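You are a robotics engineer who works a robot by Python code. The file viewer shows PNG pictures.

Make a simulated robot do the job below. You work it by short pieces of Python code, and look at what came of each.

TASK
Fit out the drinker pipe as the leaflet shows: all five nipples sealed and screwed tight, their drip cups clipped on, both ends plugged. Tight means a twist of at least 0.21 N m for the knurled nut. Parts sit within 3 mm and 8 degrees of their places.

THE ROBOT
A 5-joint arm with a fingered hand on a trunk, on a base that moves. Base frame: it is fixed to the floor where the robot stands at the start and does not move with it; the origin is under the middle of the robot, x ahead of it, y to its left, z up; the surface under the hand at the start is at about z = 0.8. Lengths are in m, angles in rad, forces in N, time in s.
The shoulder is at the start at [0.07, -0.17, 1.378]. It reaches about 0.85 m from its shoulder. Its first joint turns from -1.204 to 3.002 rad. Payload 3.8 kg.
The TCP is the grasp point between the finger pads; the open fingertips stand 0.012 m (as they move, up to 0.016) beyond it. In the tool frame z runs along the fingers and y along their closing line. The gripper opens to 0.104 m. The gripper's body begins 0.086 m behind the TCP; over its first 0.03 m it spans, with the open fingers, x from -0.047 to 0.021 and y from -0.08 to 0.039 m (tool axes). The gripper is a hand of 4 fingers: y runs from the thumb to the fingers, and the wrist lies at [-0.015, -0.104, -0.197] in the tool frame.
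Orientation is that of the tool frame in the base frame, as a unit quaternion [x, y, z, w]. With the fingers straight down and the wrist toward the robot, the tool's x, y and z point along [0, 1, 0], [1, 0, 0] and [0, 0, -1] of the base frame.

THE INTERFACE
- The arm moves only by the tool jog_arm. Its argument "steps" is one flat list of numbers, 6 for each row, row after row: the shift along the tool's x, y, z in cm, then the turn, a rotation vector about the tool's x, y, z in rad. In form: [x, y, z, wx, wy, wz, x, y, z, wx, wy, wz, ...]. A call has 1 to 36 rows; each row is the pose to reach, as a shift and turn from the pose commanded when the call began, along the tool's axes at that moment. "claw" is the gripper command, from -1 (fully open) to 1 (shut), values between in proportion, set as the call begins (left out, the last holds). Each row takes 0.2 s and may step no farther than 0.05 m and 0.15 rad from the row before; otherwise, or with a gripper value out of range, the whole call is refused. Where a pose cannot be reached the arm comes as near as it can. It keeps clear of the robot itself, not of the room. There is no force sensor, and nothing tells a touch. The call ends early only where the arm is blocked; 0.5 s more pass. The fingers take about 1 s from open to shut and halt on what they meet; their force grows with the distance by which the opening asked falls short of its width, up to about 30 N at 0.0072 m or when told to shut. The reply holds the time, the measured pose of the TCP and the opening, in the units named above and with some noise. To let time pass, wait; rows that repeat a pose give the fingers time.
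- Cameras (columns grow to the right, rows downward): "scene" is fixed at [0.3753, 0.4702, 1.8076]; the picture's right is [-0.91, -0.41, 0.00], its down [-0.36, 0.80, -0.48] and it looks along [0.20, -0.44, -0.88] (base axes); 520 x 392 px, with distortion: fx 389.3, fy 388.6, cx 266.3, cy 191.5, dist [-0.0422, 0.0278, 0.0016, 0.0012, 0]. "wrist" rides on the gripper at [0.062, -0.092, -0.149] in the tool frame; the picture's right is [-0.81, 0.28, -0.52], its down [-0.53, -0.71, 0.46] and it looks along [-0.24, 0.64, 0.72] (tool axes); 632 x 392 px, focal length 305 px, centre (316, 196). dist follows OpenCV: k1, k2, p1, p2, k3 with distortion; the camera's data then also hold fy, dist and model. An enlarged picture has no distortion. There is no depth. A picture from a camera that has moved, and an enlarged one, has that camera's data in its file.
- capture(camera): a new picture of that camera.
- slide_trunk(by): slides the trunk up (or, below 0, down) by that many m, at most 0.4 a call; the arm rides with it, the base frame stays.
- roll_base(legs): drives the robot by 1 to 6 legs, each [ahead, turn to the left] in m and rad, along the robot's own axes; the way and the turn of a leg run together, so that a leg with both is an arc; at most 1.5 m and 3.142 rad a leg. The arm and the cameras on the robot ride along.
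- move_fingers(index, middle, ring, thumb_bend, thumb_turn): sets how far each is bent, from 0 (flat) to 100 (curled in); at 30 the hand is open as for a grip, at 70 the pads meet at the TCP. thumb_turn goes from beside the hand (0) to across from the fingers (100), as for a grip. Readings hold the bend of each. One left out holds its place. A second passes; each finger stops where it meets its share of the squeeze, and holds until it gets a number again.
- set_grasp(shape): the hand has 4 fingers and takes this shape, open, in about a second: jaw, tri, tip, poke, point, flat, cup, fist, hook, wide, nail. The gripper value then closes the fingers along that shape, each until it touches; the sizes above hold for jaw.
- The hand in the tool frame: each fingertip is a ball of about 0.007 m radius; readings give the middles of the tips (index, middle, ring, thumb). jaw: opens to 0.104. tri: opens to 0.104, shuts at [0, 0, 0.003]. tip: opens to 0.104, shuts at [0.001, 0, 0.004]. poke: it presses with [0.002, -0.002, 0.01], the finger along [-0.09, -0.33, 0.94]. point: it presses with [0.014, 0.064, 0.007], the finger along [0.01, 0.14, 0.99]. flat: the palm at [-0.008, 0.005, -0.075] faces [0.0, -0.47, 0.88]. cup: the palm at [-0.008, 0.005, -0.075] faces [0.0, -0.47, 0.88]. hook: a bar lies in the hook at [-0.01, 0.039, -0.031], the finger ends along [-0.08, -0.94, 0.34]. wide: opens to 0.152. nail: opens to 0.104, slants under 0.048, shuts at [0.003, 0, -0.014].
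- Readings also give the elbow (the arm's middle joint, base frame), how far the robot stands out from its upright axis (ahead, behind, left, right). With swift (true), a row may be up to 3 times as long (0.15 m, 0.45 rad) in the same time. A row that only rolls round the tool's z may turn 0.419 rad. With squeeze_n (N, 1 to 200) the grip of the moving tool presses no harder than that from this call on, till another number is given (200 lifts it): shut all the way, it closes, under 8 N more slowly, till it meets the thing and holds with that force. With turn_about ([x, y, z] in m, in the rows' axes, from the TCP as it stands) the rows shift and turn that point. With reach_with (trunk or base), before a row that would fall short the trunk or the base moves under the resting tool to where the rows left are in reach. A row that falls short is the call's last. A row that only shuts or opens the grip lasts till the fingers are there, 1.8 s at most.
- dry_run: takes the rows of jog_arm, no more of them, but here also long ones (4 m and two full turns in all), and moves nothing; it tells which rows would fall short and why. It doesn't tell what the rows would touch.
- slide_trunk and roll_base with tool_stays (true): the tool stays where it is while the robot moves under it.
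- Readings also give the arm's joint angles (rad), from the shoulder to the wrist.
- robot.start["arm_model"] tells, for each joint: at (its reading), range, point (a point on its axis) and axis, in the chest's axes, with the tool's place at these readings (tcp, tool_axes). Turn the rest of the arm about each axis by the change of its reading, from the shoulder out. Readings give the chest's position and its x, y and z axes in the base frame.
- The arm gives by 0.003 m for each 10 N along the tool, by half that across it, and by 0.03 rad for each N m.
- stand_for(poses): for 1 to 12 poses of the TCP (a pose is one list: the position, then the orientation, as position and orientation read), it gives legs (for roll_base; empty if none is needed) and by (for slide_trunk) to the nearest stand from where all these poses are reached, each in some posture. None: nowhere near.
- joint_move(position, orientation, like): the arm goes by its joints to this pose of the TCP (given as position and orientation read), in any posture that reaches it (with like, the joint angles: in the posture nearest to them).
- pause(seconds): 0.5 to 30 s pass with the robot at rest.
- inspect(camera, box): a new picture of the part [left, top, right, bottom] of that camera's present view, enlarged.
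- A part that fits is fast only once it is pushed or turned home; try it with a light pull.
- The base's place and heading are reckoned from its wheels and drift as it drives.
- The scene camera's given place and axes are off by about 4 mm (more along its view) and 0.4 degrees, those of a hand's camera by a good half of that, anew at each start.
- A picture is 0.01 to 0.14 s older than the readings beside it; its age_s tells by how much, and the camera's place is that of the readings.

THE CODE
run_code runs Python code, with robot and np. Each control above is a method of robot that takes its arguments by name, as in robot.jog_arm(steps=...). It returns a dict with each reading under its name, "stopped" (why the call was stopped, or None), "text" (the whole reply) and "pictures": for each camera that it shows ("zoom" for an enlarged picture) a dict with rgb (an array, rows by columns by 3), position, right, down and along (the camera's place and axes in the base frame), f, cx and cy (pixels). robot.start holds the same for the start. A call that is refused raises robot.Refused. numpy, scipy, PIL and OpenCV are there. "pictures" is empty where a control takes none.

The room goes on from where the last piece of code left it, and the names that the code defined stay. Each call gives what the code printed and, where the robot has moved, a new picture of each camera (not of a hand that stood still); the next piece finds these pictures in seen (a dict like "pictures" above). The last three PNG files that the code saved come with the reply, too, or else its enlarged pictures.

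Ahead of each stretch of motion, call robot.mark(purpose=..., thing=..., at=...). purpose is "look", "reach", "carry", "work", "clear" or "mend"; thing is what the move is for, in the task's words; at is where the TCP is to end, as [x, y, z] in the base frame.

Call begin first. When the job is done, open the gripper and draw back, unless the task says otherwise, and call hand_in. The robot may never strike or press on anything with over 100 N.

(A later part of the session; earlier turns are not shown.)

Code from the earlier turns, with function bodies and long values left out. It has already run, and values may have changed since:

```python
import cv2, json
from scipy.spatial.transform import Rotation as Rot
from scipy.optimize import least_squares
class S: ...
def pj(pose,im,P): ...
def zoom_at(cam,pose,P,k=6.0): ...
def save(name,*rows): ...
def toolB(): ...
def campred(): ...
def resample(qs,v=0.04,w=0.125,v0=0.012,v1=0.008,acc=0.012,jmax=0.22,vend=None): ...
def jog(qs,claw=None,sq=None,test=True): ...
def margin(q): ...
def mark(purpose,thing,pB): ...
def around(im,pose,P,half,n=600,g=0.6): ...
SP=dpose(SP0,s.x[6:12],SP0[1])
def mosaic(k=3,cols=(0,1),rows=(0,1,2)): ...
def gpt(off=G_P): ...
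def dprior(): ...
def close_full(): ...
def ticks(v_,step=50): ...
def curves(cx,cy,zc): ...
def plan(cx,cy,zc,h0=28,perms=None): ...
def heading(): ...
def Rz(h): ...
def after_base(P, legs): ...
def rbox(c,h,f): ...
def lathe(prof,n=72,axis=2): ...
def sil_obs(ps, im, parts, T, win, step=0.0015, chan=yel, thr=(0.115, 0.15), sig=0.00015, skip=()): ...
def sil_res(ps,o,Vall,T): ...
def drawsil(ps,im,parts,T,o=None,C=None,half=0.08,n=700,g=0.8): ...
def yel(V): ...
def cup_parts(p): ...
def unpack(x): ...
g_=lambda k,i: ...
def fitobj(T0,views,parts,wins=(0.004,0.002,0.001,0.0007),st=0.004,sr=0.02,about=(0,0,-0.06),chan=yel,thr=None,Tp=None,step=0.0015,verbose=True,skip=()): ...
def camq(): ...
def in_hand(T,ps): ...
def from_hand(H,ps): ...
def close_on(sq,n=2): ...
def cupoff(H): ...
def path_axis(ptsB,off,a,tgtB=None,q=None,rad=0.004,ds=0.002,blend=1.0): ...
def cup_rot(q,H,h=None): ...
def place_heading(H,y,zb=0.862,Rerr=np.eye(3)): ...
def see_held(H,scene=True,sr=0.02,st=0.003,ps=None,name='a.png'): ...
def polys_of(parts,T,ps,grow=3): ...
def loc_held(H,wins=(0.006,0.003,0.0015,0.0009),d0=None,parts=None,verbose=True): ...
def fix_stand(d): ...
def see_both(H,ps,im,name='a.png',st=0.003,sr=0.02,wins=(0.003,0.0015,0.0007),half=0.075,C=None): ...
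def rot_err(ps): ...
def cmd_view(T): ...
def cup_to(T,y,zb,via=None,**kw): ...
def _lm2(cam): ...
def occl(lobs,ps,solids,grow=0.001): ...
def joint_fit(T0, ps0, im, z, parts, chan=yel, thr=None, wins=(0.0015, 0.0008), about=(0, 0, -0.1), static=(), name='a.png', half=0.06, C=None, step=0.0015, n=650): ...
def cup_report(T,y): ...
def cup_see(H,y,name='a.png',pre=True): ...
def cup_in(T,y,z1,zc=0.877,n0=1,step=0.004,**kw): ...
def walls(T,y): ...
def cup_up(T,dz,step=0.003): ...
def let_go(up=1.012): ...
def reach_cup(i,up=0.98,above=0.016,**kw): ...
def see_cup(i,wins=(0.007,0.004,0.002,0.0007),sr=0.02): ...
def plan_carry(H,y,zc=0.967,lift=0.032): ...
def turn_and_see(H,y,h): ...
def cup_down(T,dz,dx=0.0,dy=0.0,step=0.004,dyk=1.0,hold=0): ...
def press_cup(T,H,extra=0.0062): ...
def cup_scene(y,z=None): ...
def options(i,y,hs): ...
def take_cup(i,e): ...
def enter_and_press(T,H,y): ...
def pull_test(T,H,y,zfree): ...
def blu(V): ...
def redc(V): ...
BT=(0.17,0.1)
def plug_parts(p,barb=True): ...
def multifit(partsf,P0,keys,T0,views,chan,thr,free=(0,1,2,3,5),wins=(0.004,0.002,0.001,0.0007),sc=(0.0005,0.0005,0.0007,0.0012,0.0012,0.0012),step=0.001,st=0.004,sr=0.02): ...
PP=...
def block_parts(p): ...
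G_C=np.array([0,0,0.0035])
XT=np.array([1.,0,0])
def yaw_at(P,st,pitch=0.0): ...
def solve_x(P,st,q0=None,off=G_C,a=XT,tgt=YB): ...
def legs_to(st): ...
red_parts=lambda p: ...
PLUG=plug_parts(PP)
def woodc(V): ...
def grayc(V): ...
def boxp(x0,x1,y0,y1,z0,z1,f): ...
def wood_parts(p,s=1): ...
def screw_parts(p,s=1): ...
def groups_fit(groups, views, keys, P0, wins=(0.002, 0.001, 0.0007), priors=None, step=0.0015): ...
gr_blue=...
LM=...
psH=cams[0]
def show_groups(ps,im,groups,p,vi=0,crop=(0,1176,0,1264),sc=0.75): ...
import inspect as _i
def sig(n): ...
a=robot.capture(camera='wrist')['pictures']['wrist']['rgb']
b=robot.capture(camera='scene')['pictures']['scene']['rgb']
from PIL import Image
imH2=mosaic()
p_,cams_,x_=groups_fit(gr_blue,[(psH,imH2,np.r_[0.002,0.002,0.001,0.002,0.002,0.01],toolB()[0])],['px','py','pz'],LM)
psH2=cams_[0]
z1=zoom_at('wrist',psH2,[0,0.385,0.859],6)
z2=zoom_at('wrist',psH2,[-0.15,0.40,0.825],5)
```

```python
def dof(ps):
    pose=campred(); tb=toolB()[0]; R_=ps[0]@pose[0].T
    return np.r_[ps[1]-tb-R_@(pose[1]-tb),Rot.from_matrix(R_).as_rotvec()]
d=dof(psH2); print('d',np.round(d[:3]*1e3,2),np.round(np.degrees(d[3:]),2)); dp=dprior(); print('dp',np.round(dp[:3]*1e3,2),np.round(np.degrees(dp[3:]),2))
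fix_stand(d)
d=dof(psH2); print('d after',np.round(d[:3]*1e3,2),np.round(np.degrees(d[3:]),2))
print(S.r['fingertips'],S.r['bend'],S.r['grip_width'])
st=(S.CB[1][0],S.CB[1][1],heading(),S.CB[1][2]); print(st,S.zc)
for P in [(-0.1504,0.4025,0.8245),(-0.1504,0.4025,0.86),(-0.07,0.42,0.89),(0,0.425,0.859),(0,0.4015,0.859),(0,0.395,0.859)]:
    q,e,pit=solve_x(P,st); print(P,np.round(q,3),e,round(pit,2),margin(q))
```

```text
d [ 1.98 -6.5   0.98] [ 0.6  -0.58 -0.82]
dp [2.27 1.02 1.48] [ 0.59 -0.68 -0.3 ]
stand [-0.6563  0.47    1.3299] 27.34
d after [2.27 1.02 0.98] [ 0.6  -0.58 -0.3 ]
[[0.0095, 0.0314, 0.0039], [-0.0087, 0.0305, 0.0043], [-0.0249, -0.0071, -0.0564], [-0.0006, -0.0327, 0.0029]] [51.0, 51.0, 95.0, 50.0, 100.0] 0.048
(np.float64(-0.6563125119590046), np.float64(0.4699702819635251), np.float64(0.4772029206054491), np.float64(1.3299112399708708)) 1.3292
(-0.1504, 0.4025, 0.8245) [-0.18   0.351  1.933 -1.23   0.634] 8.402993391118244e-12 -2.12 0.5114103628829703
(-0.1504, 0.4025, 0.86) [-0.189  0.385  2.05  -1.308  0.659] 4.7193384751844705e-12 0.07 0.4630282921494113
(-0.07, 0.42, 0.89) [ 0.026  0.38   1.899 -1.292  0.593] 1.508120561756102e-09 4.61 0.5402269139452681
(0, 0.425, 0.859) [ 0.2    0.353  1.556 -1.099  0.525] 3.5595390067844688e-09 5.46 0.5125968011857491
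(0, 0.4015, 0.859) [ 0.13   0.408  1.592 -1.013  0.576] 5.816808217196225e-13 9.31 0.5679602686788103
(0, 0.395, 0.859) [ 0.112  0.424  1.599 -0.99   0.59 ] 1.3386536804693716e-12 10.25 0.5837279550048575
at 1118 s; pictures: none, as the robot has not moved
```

```python
PB=np.array([-0.1504,0.400,0.8245]); OFFP=0.0012
mark('reach','blue connector',PB+[0,OFFP,0.0035])
qs=resample(path_axis([PB+[0,OFFP,0.032]],G_C,XT,tgtB=(0,1,0),blend=0.8),v=0.04,v1=0.006)
print(len(qs)); jog(qs)
def look(groups,keys=(),P0=None,sd=None,wins=(0.003,0.0015,0.0008)):
    im=mosaic(); ps=camq(); sd=np.r_[0.003,0.003,0.001,0.003,0.003,0.008] if sd is None else sd
    p,cams,x=groups_fit(groups,[(ps,im,sd,toolB()[0])],list(keys),P0 or LM,wins)
    d=dof(cams[0]); print('x',np.round(x*1e3,2),'sd',np.round(S.sd*1e3,2)); print('d',np.round(d[:3]*1e3,2),np.round(np.degrees(d[3:]),2))
    return cams[0],im,p
ps,im,p=look(gr_blue)
print('plug in hand',np.round(in_hand((np.eye(3),PB),ps)[1]*1e3,2),np.round(in_hand((np.eye(3),PB),ps)[0][:,1],4))
v=show_groups(ps,im,gr_blue,p); print(type(v))
```

```text
6
[(0, 0, 11, 0.04), (1, 0, 91, 0.06), (2, 0, 23, 0.24), (3, 0, 27, 0.12), (4, 0, 66, 0.09)]
x [-0.14 -0.61 -0.42  0.88  0.08  2.42] sd [0.1  0.16 0.27 2.2  1.25 0.96]
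d [3.45 1.36 0.32] [ 0.88 -0.65 -0.19]
plug in hand [-3.12 -3.87 35.73] [ 0.9999 -0.0035  0.0154]
<class 'numpy.ndarray'>
at 1120 s; pictures: scene, wrist, 3372_zoom.png, 3373_zoom.png, 3374_zoom.png
```

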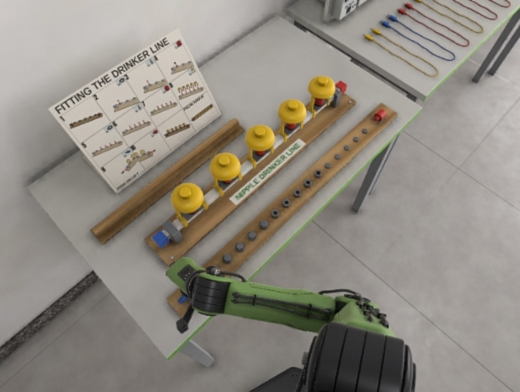

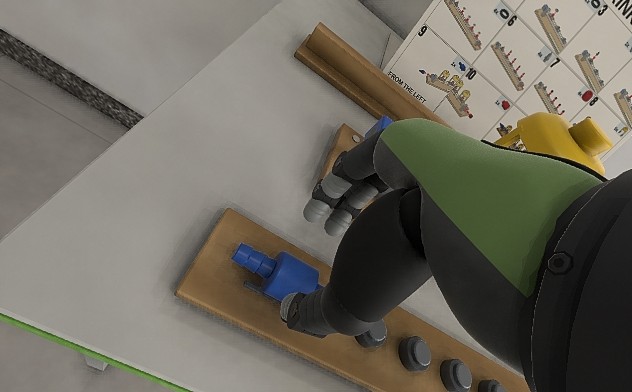

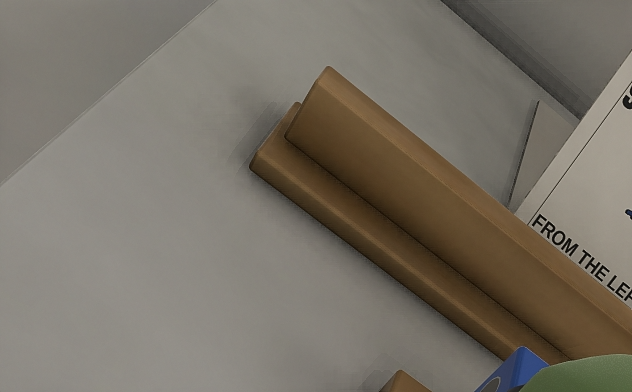

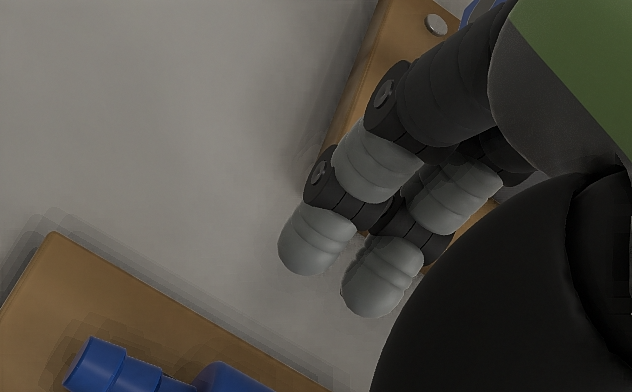

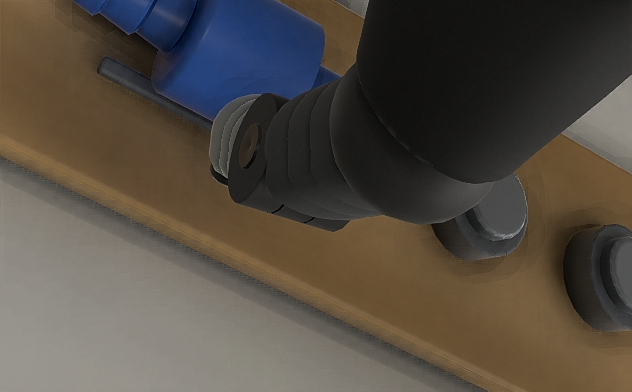

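```python
def blank3():
    for n in ('x1.png','x2.png'): pass
d=dof(ps); S.dl=d.copy()
tgt=PB+[0,OFFP,0]-d[:3]
qs=resample(path_axis([tgt+[0,0,0.018],tgt],G_C,XT,tgtB=(0,1,0),rad=0.008),v=0.012,v0=0.008,v1=0.005)
print(len(qs)); jog(qs)
ps,im,p=look(gr_blue)
H=in_hand((np.eye(3),PB),ps); print('plug in hand',np.round(H[1]*1e3,2),np.round(H[0][:,1],4))
save('a.png',show_groups(ps,im,gr_blue,p))
```

```text
3
[(0, 0, 12, 0.05), (1, 0, 82, 0.05), (2, 0, 23, 0.12), (3, 0, 33, 0.16), (4, 0, 58, 0.15)]
x [ 0.14 -0.5   0.01  1.39 -0.4   1.94] sd [0.13 0.12 0.32 2.38 1.39 1.01]
d [4.65 2.31 0.75] [ 0.75 -0.62 -0.04]
plug in hand [-2.2  -1.23  3.93] [ 0.9999 -0.0003  0.0131]
at 1121 s; pictures: scene, wrist, a.png
```

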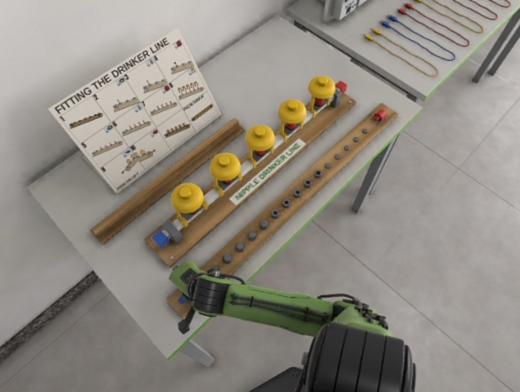

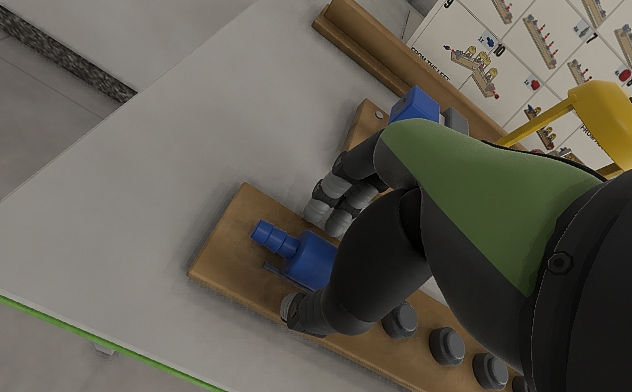

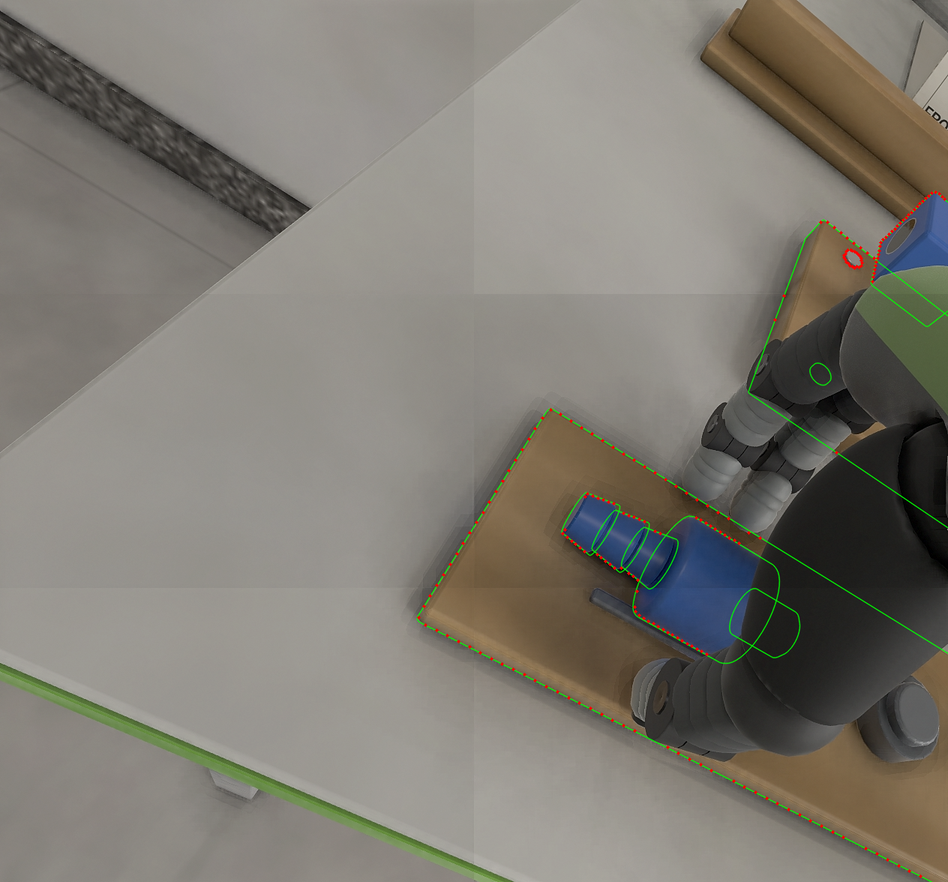

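```python
mark('reach','blue connector',toolB()[0])
r=close_on(10,2); r=close_full(); print(r['grip_width'])
ps,im,p=look(gr_blue[:4])
PLB=plug_parts(PP,True)
T=fitobj((np.eye(3),PB.copy()),[(ps,im)],PLB,wins=(0.003,0.0015,0.0008,0.0005),st=0.002,sr=0.03,about=(0,0,0),chan=blu,thr=BT,step=0.0008)
H=in_hand(T,ps); print('plug in hand',np.round(H[1]*1e3,2),np.round(H[0][:,1],4))
save('a.png',drawsil(ps,im,PLB,T,S.ob[0],T[1],0.05,700))
```

```text
shut [62.0, 62.0, 100.0, 58.0, 100.0] [[0.0085, 0.0183, 0.0037], [-0.008, 0.017, 0.0041], [-0.0252, -0.0057, -0.0634], [0.0013, -0.0212, 0.002]]
shut [63.0, 63.0, 100.0, 58.0, 100.0] [[0.0093, 0.0161, 0.0028], [-0.005, 0.0163, 0.0032], [-0.0254, -0.0034, -0.0662], [0.0001, -0.0211, 0.0032]]
0.0198
[(0, 0, 14, 0.05), (1, 0, 79, 0.04), (2, 0, 23, 0.14), (3, 0, 33, 0.19)]
x [ 0.16  0.08  0.14  1.68 -0.04  2.84] sd [0.14 0.13 0.43 2.38 1.9  1.01]
d [4.69 1.99 0.78] [ 0.71 -0.6  -0.06]
fit at [-151.3  400.4  825.6] rot [-0.38  0.25  2.49] sd [0.41 0.17 0.65] [1.1  1.65 0.61] [(86, 0.07)]
plug in hand [-1.51 -2.2   2.85] [ 0.9988 -0.0439  0.02  ]
at 1124 s; pictures: scene, wrist, a.png
```

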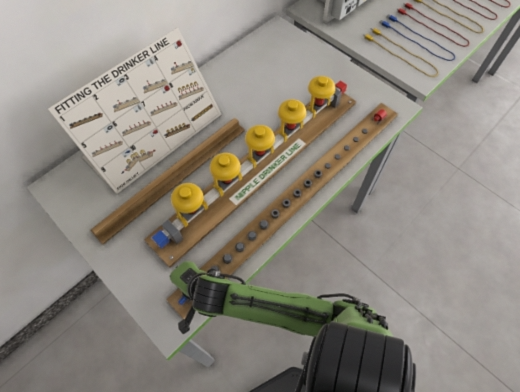

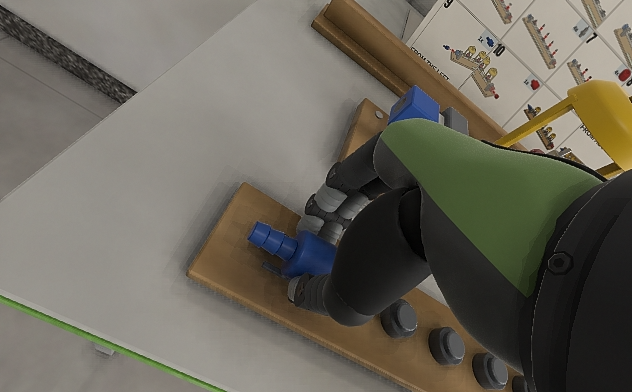

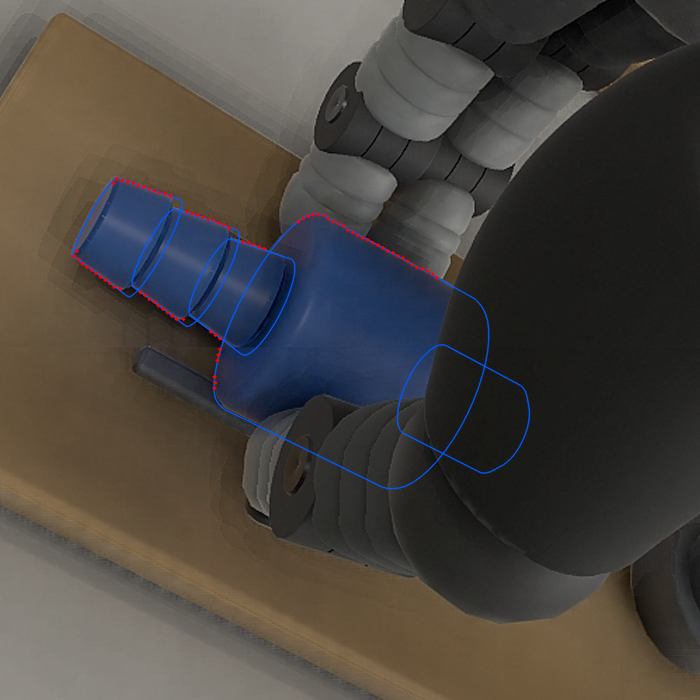

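```python
HP=H; offp=HP[1].copy(); ap=HP[0][:,1].copy()
mark('carry','blue connector',[0,0.4005,0.8625])
c0=gpt(offp); print(c0)
dl=np.array([0.002,0.001,0.0005])
W=np.array([[c0[0],c0[1],0.848],[-0.115,0.423,0.868],[-0.03,0.423,0.860],[0,0.423,0.859]]); W[1:]-=dl
qa=path_axis([c0+[0,0,0.012]],offp,ap)
qb=path_axis(list(W),offp,ap,tgtB=(0,1,0),q=qa[-1],rad=0.02,blend=0.7)
qs=resample(np.vstack([qa,qb[1:]]),v=0.03,v0=0.007,v1=0.005,acc=0.008); print(len(qs)); r=jog(qs); print(r['fingertips'])
ps,im,p=look([gr_blue[i] for i in (0,1,2,3)])
T=fitobj(from_hand(HP,ps),[(ps,im)],PLB,wins=(0.003,0.0015,0.0008,0.0005),st=0.002,sr=0.03,about=(0,0,0),chan=blu,thr=BT,step=0.0008)
H=in_hand(T,ps); print('plug in hand',np.round(H[1]*1e3,2),np.round(H[0][:,1],4))
save('a.png',drawsil(ps,im,PLB,T,S.ob[0],T[1],0.05,700))
ps_,im_,p_=look([gr_blue[i] for i in (0,1,2,3)]); save('b.png',show_groups(ps_,im_,gr_blue[:4],p_))
```

```text
[-0.156   0.3983  0.8249]
9
[[0.0094, 0.0174, 0.0031], [-0.0102, 0.015, 0.0036], [-0.0254, -0.0034, -0.0662], [0.0012, -0.0205, 0.0032]]
[(0, 0, 18, 0.19), (2, 0, 34, 0.21), (3, 0, 40, 0.15)]
x [-0.56  0.14 -0.89 -0.53  0.16 -0.7 ] sd [0.4  0.39 0.43 2.9  2.84 4.88]
d [3.41 1.62 1.67] [ 0.52 -0.42 -0.36]
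fit at [  2.8 423.1 858.3] rot [ 2.05 -6.45 -3.05] sd [0.37 0.13 0.48] [1.1  1.67 0.79] [(99, 0.06)]
plug in hand [-2.05 -1.01  4.78] [ 1.      0.0034 -0.0053]
[(0, 0, 18, 0.17), (2, 0, 34, 0.21), (3, 0, 41, 0.17)]
x [-0.57  0.1  -0.93 -0.51  0.14 -0.64] sd [0.39 0.38 0.42 2.9  2.84 4.85]
d [3.4  1.59 1.62] [ 0.53 -0.42 -0.36]
at 1126 s; pictures: scene, wrist, a.png, b.png
```

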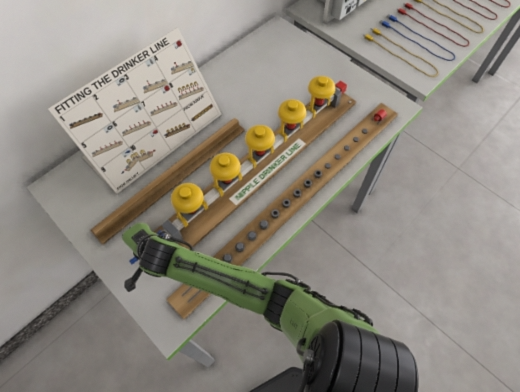

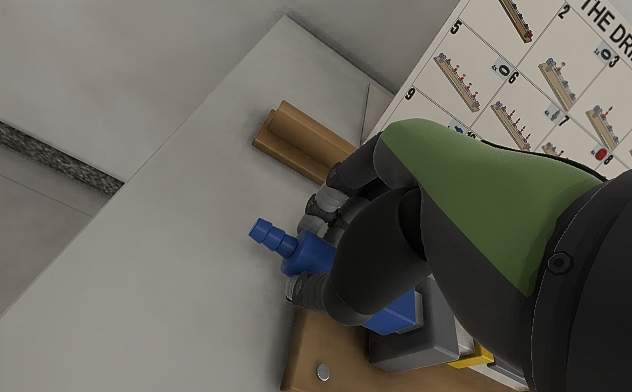

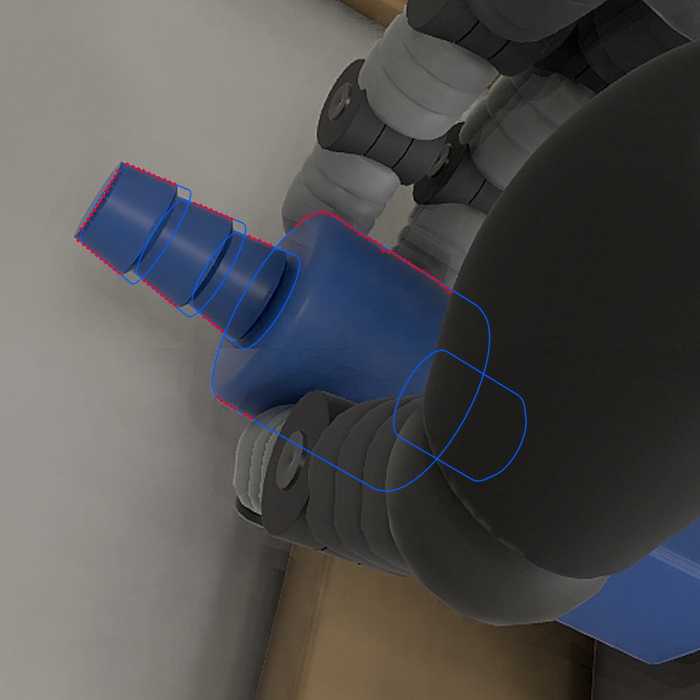

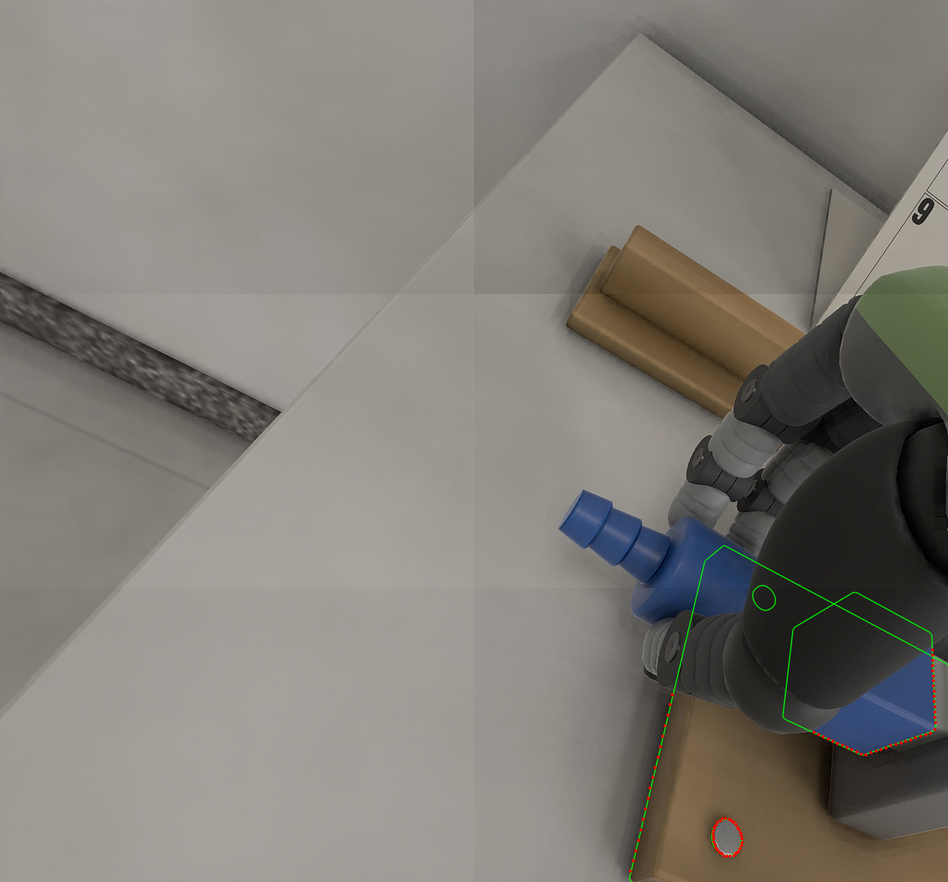

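```python
zw=zoom_at('wrist',ps,T[1]+T[0]@[0,0.018,0],6); zs=zoom_at('scene',SP,T[1]+T[0]@[0,0.01,0],6)
save('a.png',[drawsil(ps,zw,PLB,T,None,T[1]+T[0]@[0,0.018,0],0.028,700),drawsil(SP,zs,PLB,T,None,T[1]+T[0]@[0,0.01,0],0.06,700)])
save('b.png',[around(zw,ps,T[1]+T[0]@[0,0.018,0],0.028,700)['rgb'],around(zs,SP,T[1]+T[0]@[0,0.01,0],0.06,700)['rgb']])
```

```text
at 1126 s; pictures: a.png, b.png
```

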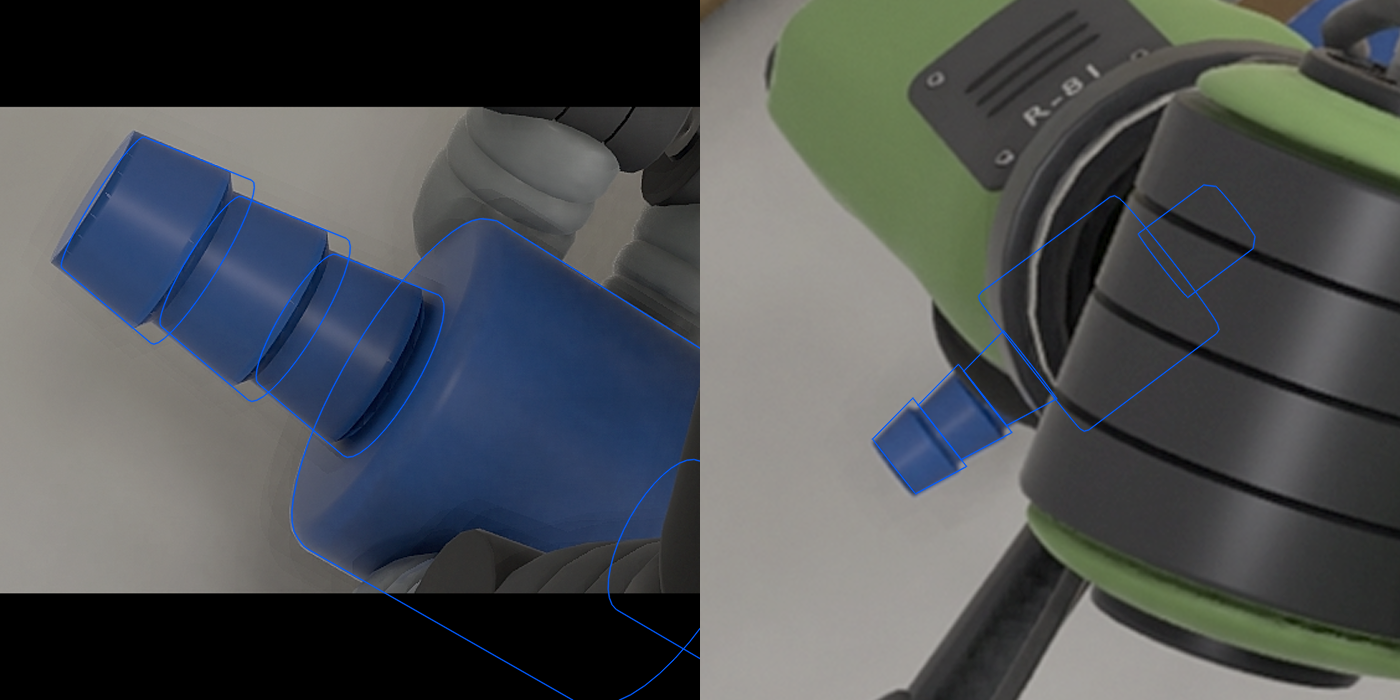

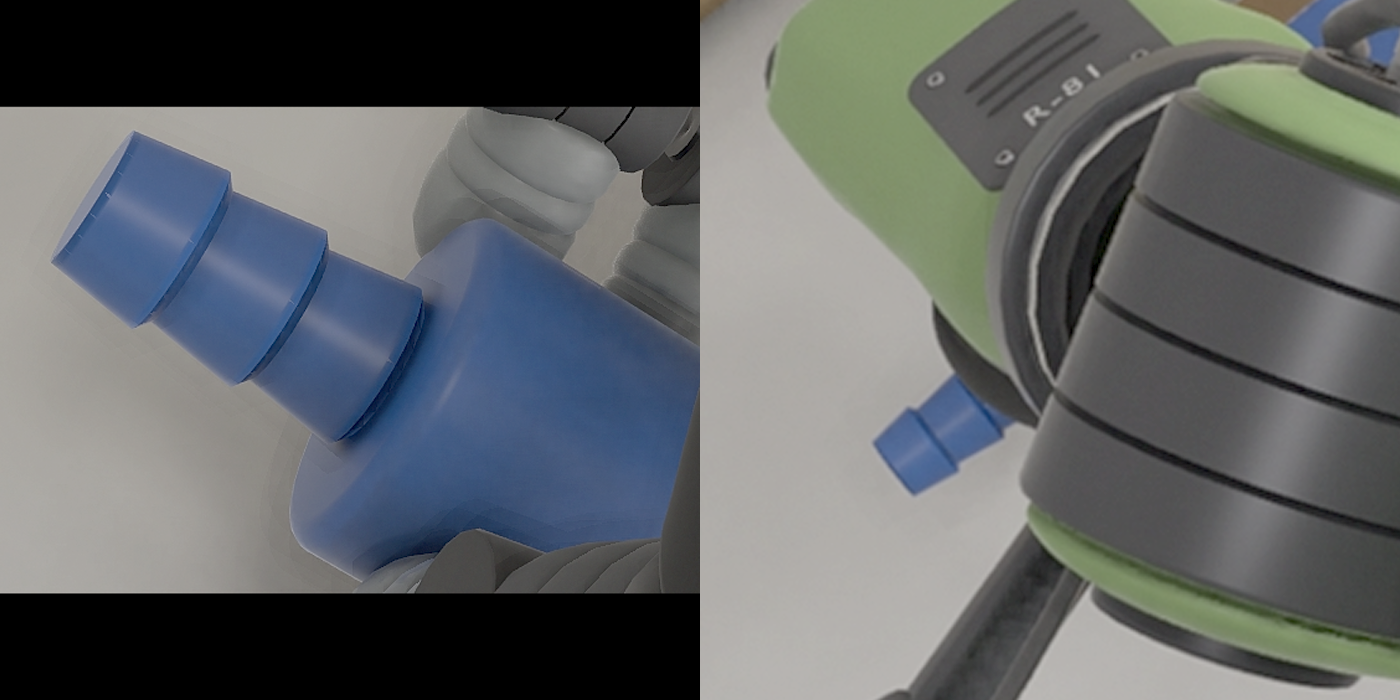

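```python
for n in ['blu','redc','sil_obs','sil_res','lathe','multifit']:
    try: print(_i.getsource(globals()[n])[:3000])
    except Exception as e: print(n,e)
print(BT)
u=pj(ps,zw,np.array([T[1]+T[0]@[0,0.042,0]])); print(u)
c=blu(zw['rgb'].astype(float)) if True else None
print(np.round(c[int(u[0,1]),int(u[0,0])-15:int(u[0,0])+20],2))
```

```text
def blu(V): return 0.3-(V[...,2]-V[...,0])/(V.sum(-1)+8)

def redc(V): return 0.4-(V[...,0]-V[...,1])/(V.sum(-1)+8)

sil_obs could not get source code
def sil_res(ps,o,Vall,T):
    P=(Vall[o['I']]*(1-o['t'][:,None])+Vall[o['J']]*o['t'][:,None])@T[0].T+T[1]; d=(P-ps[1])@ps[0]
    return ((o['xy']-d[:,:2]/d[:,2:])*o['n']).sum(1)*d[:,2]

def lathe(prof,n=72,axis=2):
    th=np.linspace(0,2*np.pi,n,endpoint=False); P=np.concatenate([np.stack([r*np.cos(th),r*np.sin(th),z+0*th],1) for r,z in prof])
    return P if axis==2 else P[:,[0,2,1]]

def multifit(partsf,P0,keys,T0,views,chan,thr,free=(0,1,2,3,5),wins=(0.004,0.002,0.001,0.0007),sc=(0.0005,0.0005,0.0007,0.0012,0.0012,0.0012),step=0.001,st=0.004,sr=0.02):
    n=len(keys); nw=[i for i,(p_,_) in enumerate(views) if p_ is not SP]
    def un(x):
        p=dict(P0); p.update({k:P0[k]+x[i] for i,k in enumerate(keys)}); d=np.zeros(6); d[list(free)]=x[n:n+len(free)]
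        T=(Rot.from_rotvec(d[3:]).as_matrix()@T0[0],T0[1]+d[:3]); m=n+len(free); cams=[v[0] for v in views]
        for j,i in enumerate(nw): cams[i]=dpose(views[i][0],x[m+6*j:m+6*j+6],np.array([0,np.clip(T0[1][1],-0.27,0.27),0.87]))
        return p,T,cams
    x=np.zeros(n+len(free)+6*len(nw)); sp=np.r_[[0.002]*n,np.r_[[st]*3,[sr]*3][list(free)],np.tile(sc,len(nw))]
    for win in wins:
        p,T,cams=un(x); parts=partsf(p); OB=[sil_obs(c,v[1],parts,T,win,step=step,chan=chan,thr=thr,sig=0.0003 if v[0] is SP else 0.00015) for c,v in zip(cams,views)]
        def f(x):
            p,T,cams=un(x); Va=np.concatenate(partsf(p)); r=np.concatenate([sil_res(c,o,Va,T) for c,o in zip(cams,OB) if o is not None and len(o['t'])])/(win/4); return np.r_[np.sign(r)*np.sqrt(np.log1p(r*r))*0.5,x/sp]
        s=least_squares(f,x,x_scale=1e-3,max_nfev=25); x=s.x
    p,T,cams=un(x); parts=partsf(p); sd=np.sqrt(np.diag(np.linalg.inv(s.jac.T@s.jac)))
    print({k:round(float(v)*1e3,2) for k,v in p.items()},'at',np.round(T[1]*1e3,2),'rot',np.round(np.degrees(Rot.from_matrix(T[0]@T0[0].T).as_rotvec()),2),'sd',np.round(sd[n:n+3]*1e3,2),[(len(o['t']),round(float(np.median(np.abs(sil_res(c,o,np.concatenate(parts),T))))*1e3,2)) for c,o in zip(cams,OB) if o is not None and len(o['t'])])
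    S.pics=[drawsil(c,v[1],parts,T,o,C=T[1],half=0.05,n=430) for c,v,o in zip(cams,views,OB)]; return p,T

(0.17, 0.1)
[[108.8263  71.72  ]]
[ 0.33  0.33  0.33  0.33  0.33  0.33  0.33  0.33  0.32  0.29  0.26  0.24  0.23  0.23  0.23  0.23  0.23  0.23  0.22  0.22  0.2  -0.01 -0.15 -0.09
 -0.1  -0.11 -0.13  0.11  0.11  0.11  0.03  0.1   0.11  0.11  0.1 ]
at 1126 s; pictures: none, as the robot has not moved
```

```python
from scipy.ndimage import map_coordinates, gaussian_filter
def plug_parts2(p,barb=True):
    out=plug_parts(p,False); h=p['hb']
    if barb:
        for i in range(3):
            out.append(lathe([(p['r2'],h+i*p['lb']),(p['r1'],h+i*p['lb']+p['cb']),(p['r2'],h+(i+1)*p['lb'])],48,axis=1))
    return out
PP2=dict(PP); PP2.update(cb=0.0015,r1=0.0071,r2=0.0059)
def bluc(V): return np.maximum(blu(V),0.2)*2.3-0.43   # pale end face counts as blue
# model from the cradle picture (pose known) 
p2,T2=multifit(lambda p:plug_parts2(p),PP2,['rb','hb','r1','r2','lb','cb','fb','rs','ls','ch'],(np.eye(3),PB.copy()),[(psH2,z2)],blu,BT,free=(0,1),wins=(0.0015,0.0008,0.0005),step=0.0005)
save('a.png',drawsil(psH2,z2,plug_parts2(p2),T2,None,T2[1]+[0,0.008,0],0.04,1100))
```

```text
{'rb': 15.03, 'hb': 13.71, 'fb': 0.13, 'rs': 6.9, 'ls': 14.13, 'ch': 1.25, 'r1': 7.13, 'r2': 6.12, 'lb': 8.78, 'cb': 2.18} at [-150.26  400.18  824.5 ] rot [0. 0. 0.] sd [0.53 0.54 0.5 ] [(300, 0.04)]
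at 1126 s; pictures: a.png
```

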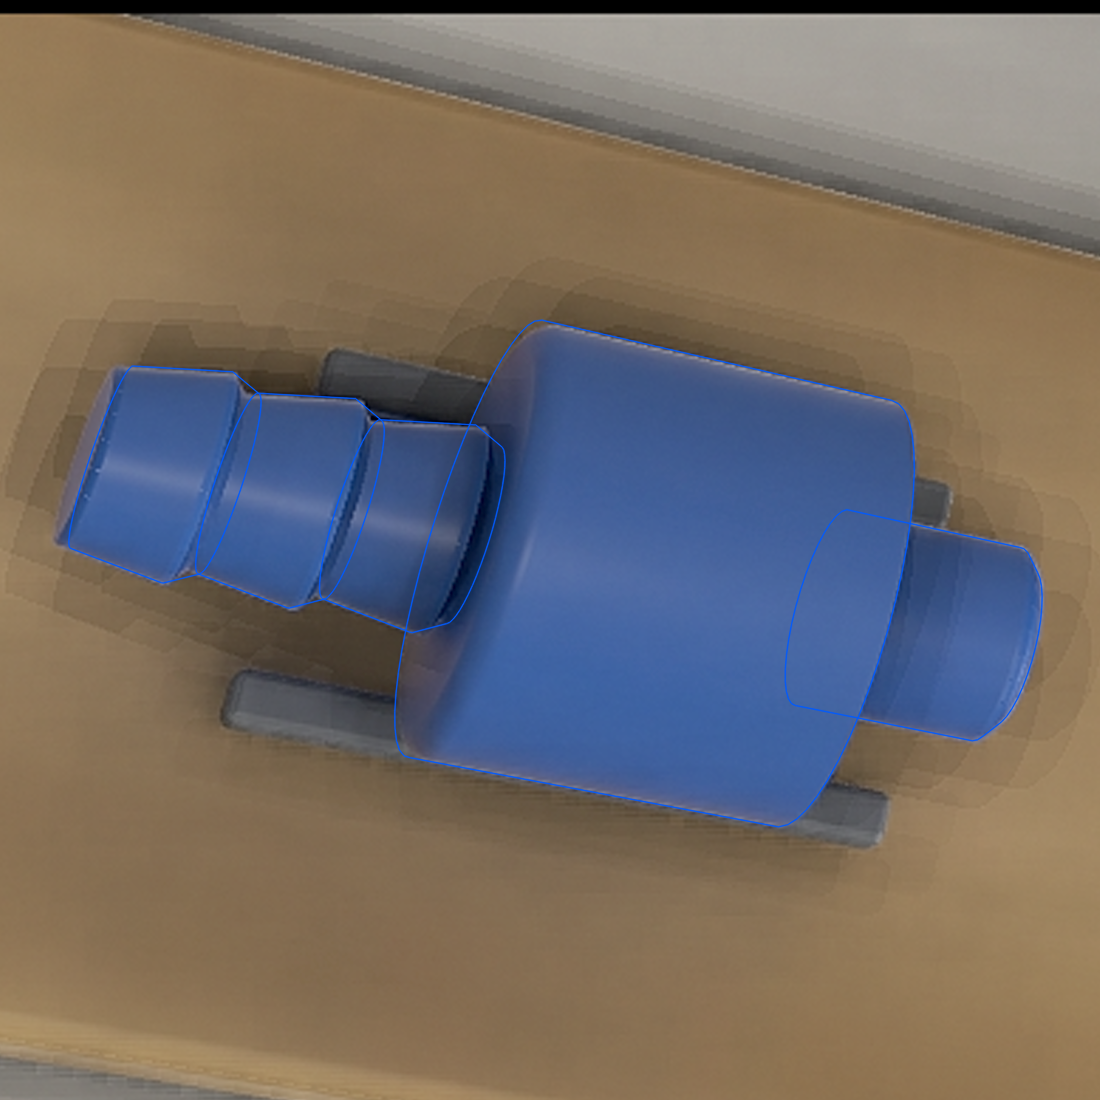

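```python
def edge_find(im,uv,nrm,w,sig=0.8):
    V=im['rgb'].astype(float); V=np.stack([gaussian_filter(V[...,k],sig) for k in range(3)],-1) if 'sm' not in im else im['sm']; im['sm']=V
    s=np.arange(-w,w+0.01,0.25); out=np.full(len(uv),np.nan); st_=np.zeros(len(uv))
    for i,(u,n) in enumerate(zip(uv,nrm)):
        t=np.array([-n[1],n[0]]); X=u+s[:,None]*n
        if X.min()<2 or X[:,0].max()>V.shape[1]-3 or X[:,1].max()>V.shape[0]-3: continue
        pr=sum(np.stack([map_coordinates(V[...,k],[(X+j*t)[:,1],(X+j*t)[:,0]],order=1) for k in range(3)],1) for j in (-1,0,1))/3
        g=np.linalg.norm(np.gradient(pr,axis=0),axis=1)*4; g=gaussian_filter(g,1.5); k=np.argmax(g)
        if 1<k<len(s)-2 and g[k]>2.5:
            out[i]=s[k]+0.25*0.5*(g[k-1]-g[k+1])/(g[k-1]-2*g[k]+g[k+1]); st_[i]=g[k]
    return out
def feat_pts(f,p,T,ps):
    # f: ('limb',fa,fb,side,ts) or ('rim',fa,angles from the side that faces the camera)
    c=T[0].T@(ps[1]-T[1]); a0=np.arctan2(c[2],c[0]); rho=np.hypot(c[0],c[2])
    if f[0]=='limb':
        (ra,ya),(rb,yb)=f[1](p),f[2](p); k=(rb-ra)/(yb-ya); ph=a0+f[3]*np.arccos(np.clip((ra+k*(c[1]-ya))/rho,-1,1)); t=f[4]
        r=ra+(rb-ra)*t; y=ya+(yb-ya)*t; P=np.stack([r*np.cos(ph),y,r*np.sin(ph)],1); D=np.tile([k*np.cos(ph),1,k*np.sin(ph)],(len(t),1))
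    else:
        r,y=f[1](p); ph=a0+f[2]; P=np.stack([r*np.cos(ph),y+0*ph,r*np.sin(ph)],1); D=np.stack([-np.sin(ph),0*ph,np.cos(ph)],1)
    return P@T[0].T+T[1],D@T[0].T
def feat_obs(F,p,T,ps,im,win):
    O=[]
    for f in F:
        P,D=feat_pts(f,p,T,ps); uv=pj(ps,im,P); t=pj(ps,im,P+1e-5*D)-uv; t/=np.linalg.norm(t,axis=1)[:,None]; n=np.stack([-t[:,1],t[:,0]],1)
        sc=im['f']/((P-ps[1])@ps[0])[:,2].mean(); e=edge_find(im,uv,n,max(win*sc,2.0)); ok=np.isfinite(e)
        O.append((ok,(uv+np.nan_to_num(e)[:,None]*n),n,sc))
    return O
def feat_res(F,O,p,T,ps,im):
    return [((o[1]-pj(ps,im,feat_pts(f,p,T,ps)[0]))*o[2]).sum(1)[o[0]]/o[3] for f,o in zip(F,O)]
def feat_show(F,O,p,T,ps,im,C,half,n=700):
    v=around(im,ps,C,half,n); I=v['rgb'].copy()
    for f,o in zip(F,O):
        P=feat_pts(f,p,T,ps)[0]; uv=pj(ps,v,P); k=v['f']/im['f']; ob=(o[1]-[im['cx'],im['cy']])*k+[v['cx'],v['cy']]
        for a,b,ok in zip(uv,ob,o[0]):
            cv2.circle(I,(int(round(a[0])),int(round(a[1]))),1,(0,255,0),-1)
            if ok: cv2.circle(I,(int(round(b[0])),int(round(b[1]))),1,(255,0,0),-1)
    return I
A=lambda a,b,n:np.radians(np.linspace(a,b,n)); tt=lambda a,b,n:np.linspace(a,b,n)
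wide=lambda i:(lambda p:(p['r1'],p['hb']+i*p['lb']+p['cb'])); narrow=lambda i:(lambda p:(p['r2'],p['hb']+(i+1)*p['lb']))
bA=lambda p:(p['rb'],p['hb']-p['fb']); bB=lambda p:(p['rb'],-p['hb']+p['fb']); bR=lambda p:(p['rb']-0.3*p['fb'],p['hb']-0.3*p['fb']); bRi=lambda p:(p['rb']-0.3*p['fb'],-p['hb']+0.3*p['fb'])
Fbarb=[('limb',wide(i),narrow(i),s,tt(0.15,0.8,8)) for i in (1,2) for s in (1,-1)]+[('rim',narrow(2),A(-60,60,14)),('rim',narrow(2),A(120,240,14))]+[('rim',wide(i),A(-60,60,10)) for i in (0,1,2)]
Fcr=Fbarb+[('limb',bA,bB,s,tt(0.1,0.9,16)) for s in (1,-1)]+[('rim',bR,A(105,135,6)),('rim',bR,A(225,255,6)),('rim',bRi,A(35,70,6)),('rim',bRi,A(-70,-35,6))]
P3=dict(PP2); P3.update(r1=0.0072,r2=0.006,lb=0.009,cb=0.0018,hb=0.014,rb=0.015,fb=0.001)
Tc=(np.eye(3),PB+[0.0001,0,0]); Oc=feat_obs(Fcr,P3,Tc,psH2,z2,0.0008)
Ow=feat_obs(Fcr,P3,T,ps,zw,0.0012)
save('a.png',[feat_show(Fcr,Oc,P3,Tc,psH2,z2,Tc[1]+[0,0.012,0],0.035),feat_show(Fcr,Ow,P3,T,ps,zw,T[1]+T[0]@[0,0.018,0],0.028)])
```

```text
at 1126 s; pictures: a.png
```

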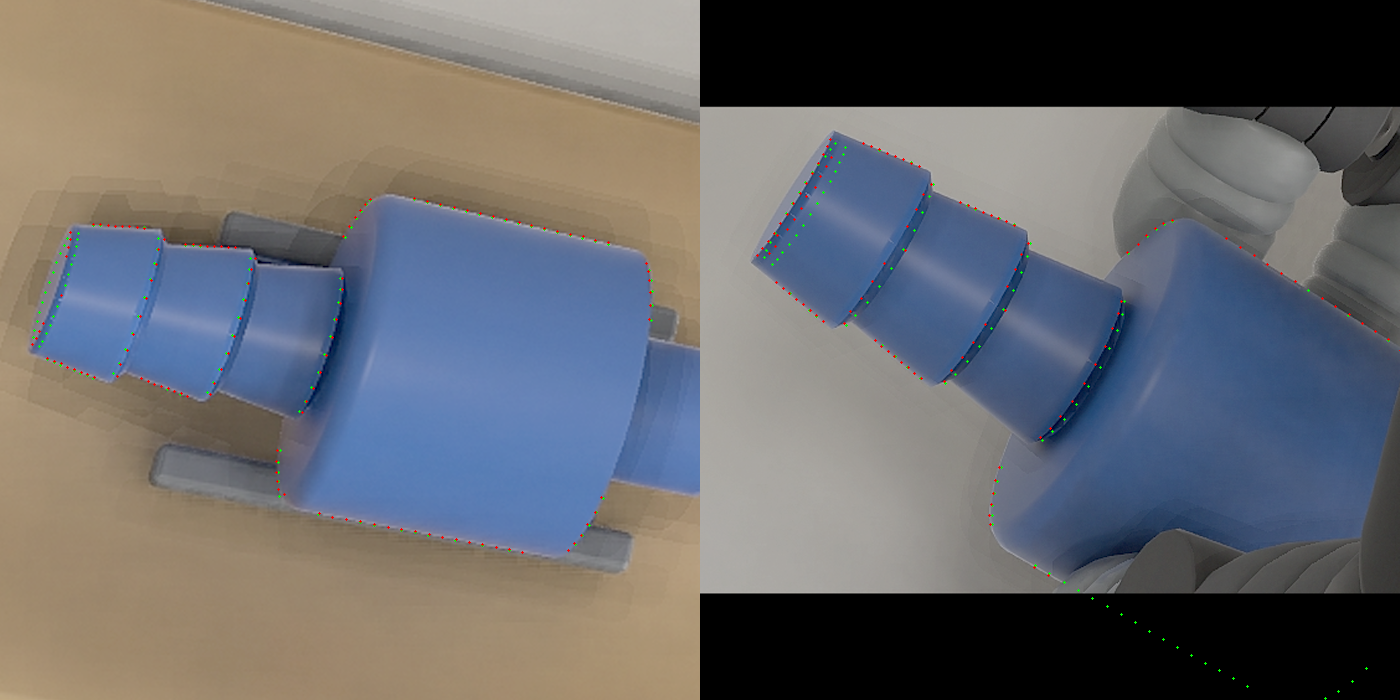

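```python
tipf=lambda p:(p['re'],p['hb']+p['le'])
Fbarb=[('limb',wide(i),narrow(i),s,tt(0.15,0.8,8)) for i in (1,2) for s in (1,-1)]+[('rim',tipf,A(-60,60,14)),('rim',tipf,A(130,230,12))]+[('rim',wide(i),A(-60,60,10)) for i in (0,1,2)]
Fcr=Fbarb+[('limb',bA,bB,s,tt(0.1,0.9,16)) for s in (1,-1)]+[('rim',bR,A(105,135,6)),('rim',bR,A(225,255,6)),('rim',bRi,A(35,70,6)),('rim',bRi,A(-70,-35,6))]
# which limb is the upper one in the wrist picture
for s in (1,-1): print(s,pj(ps,zw,feat_pts(('limb',bA,bB,s,tt(0.1,0.9,2)),P3,T,ps)[0]).round())
def rb_(r): return np.sign(r)*np.sqrt(np.log1p(r*r))
def Tof(T0,x): return (Rot.from_rotvec([x[3],0,x[4]]).as_matrix()@T0[0],T0[1]+x[:3])
```

```text
1 [[304. 369.]
 [475. 467.]]
-1 [[458. 106.]
 [620. 208.]]
at 1126 s; pictures: none, as the robot has not moved
```

```python
Fw=Fbarb+[('limb',bA,bB,-1,tt(0.05,0.6,12)),('limb',bA,bB,1,tt(0.03,0.17,5)),('rim',bR,A(100,125,6)),('rim',bR,A(235,260,6))]
Fs=[('limb',wide(i),narrow(i),s,tt(0.2,0.8,4)) for i in (1,2) for s in (1,-1)]+[('rim',tipf,A(-50,50,5))]
P3.update(re=0.0059,le=0.028,cb=0.0021)
keys=['r1','r2','lb','cb','re','le','rb']
Ow=None; x=np.zeros(len(keys)+3+5+2); T0=T
def un(x):
    p=dict(P3); p.update({k:P3[k]+x[i] for i,k in enumerate(keys)}); n=len(keys)
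    return p,(np.eye(3),Tc[1]+x[n:n+3]),Tof(T0,x[n+3:n+8]),(SP[0],SP[1]+SP[0][:,0]*x[-2]+SP[0][:,1]*x[-1])
for win in (0.0007,0.0005,0.0003,0.0003):
    p,Ta,Tb,sp_=un(x); Oc=feat_obs(Fcr,p,Ta,psH2,z2,win); Ow=feat_obs(Fw,p,Tb,ps,zw,win); Os=feat_obs(Fs,p,Tb,sp_,zs,0.0012)
    def f(x):
        p,Ta,Tb,sp_=un(x); n=len(keys)
        return np.r_[rb_(np.concatenate(feat_res(Fcr,Oc,p,Ta,psH2,z2))/0.00008)*0.6,rb_(np.concatenate(feat_res(Fw,Ow,p,Tb,ps,zw))/0.00006)*0.6,rb_(np.concatenate(feat_res(Fs,Os,p,Tb,sp_,zs))/0.0002)*0.4,
          x[:n]/np.r_[[0.001]*(n-1),0.0001],x[n:n+3]/0.001,x[n+3:n+8]/np.r_[0.003,0.003,0.003,0.05,0.05],x[-2:]/0.0006]
    s=least_squares(f,x,x_scale=1e-3); x=s.x
p,Ta,Tb,sp_=un(x); sd=np.sqrt(np.diag(np.linalg.inv(s.jac.T@s.jac)))
print({k:round(p[k]*1e3,2) for k in keys},np.round(Ta[1]*1e3,2)); print('T',np.round(Tb[1]*1e3,2),'axis',np.round(Tb[0][:,1],4),'scene shift',x[-2:]*1e3,'sd',np.round(sd[-7:-4]*1e3,2),np.round(np.degrees(sd[-4:-2]),2))
print('tip',np.round((Tb[1]-0.028*Tb[0][:,1])*1e3,2),' old',np.round((T[1]-0.028*T[0][:,1])*1e3,2),np.round(T[0][:,1],4))
PQ=p
save('a.png',[feat_show(Fcr,Oc,p,Ta,psH2,z2,Tc[1]+[0,0.012,0],0.035,600),feat_show(Fw,Ow,p,Tb,ps,zw,T[1]+T[0]@[0,0.018,0],0.028,600),feat_show(Fs,Os,p,Tb,sp_,zs,T[1]+T[0]@[0,0.03,0],0.028,400)])
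```

```text
{'r1': np.float64(7.12), 'r2': np.float64(5.99), 'lb': np.float64(9.02), 'cb': np.float64(1.45), 're': np.float64(5.34), 'le': np.float64(27.48), 'rb': np.float64(15.03)} [-150.18  400.07  824.28]
T [  2.14 423.68 859.08] axis [0.0787 0.9969 0.0047] scene shift [-0.3858  0.1862] sd [0.27 0.14 0.38] [0.18 0.14]
tip [ -0.06 395.77 858.95]  old [  1.33 395.18 857.23] [0.0511 0.9979 0.0386]
Traceback (most recent call last):
  File "code251", line 20, in <module>
    save('a.png',[feat_show(Fcr,Oc,p,Ta,psH2,z2,Tc[1]+[0,0.012,0],0.035,600),feat_show(Fw,Ow,p,Tb,ps,zw,T[1]+T[0]@[0,0.018,0],0.028,600),feat_show(Fs,Os,p,Tb,sp_,zs,T[1]+T[0]@[0,0.03,0],0.028,400)])
    ~~~~^^^^^^^^^^^^^^^^^^^^^^^^^^^^^^^^^^^^^^^^^^^^^^^^^^^^^^^^^^^^^^^^^^^^^^^^^^^^^^^^^^^^^^^^^^^^^^^^^^^^^^^^^^^^^^^^^^^^^^^^^^^^^^^^^^^^^^^^^^^^^^^^^^^^^^^^^^^^^^^^^^^^^^^^^^^^^^^^^^^^^^^^^^^^^^
  File "code19", line 39, in save
    rows=[np.hstack(r) if isinstance(r,(list,tuple)) else r for r in rows]
          ~~~~~~~~~^^^
ValueError: all the input array dimensions except for the concatenation axis must match exactly, but along dimension 0, the array at index 0 has size 600 and the array at index 2 has size 400
at 1126 s; pictures: none, as the robot has not moved
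```

```python
save('a.png',[feat_show(Fcr,Oc,p,Ta,psH2,z2,Tc[1]+[0,0.012,0],0.035,600),feat_show(Fw,Ow,p,Tb,ps,zw,T[1]+T[0]@[0,0.018,0],0.028,600),feat_show(Fs,Os,p,Tb,sp_,zs,T[1]+T[0]@[0,0.03,0],0.028,600)])
for F,O,Tx,c,i_ in ((Fcr,Oc,Ta,psH2,z2),(Fw,Ow,Tb,ps,zw),(Fs,Os,Tb,sp_,zs)):
    print([ (round(float(np.median(r))*1e3,2),round(float(np.std(r))*1e3,2)) if len(r) else None for r in feat_res(F,O,p,Tx,c,i_)])
H=in_hand(Tb,ps); print('plug in hand',np.round(H[1]*1e3,2),np.round(H[0][:,1],4)); print(S.r['fingertips'])
```

```text
[(-0.11, 0.02), (0.02, 0.02), (-0.05, 0.05), (-0.01, 0.03), (-0.0, 0.02), (0.05, 0.03), (0.01, 0.06), (0.02, 0.06), (0.01, 0.02), (0.01, 0.03), (0.03, 0.02), (-0.05, 0.1), (-0.03, 0.09), (-0.02, 0.04), (0.04, 0.05)]
[(0.03, 0.01), (0.0, 0.0), (-0.0, 0.01), (-0.02, 0.0), (0.01, 0.01), (-0.01, 0.01), (-0.0, 0.01), (-0.01, 0.07), (-0.0, 0.07), (-0.01, 0.02), (-0.01, 0.01), (0.05, 0.07), (0.01, 0.08)]
[(0.16, 0.01), (-0.16, 0.02), (0.12, 0.02), (-0.19, 0.02), (-0.02, 0.02)]
plug in hand [-1.5  -1.58  3.97] [0.9991 0.0279 0.031 ]
[[0.0094, 0.0174, 0.0031], [-0.0102, 0.015, 0.0036], [-0.0254, -0.0034, -0.0662], [0.0012, -0.0205, 0.0032]]
at 1126 s; pictures: a.png
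```

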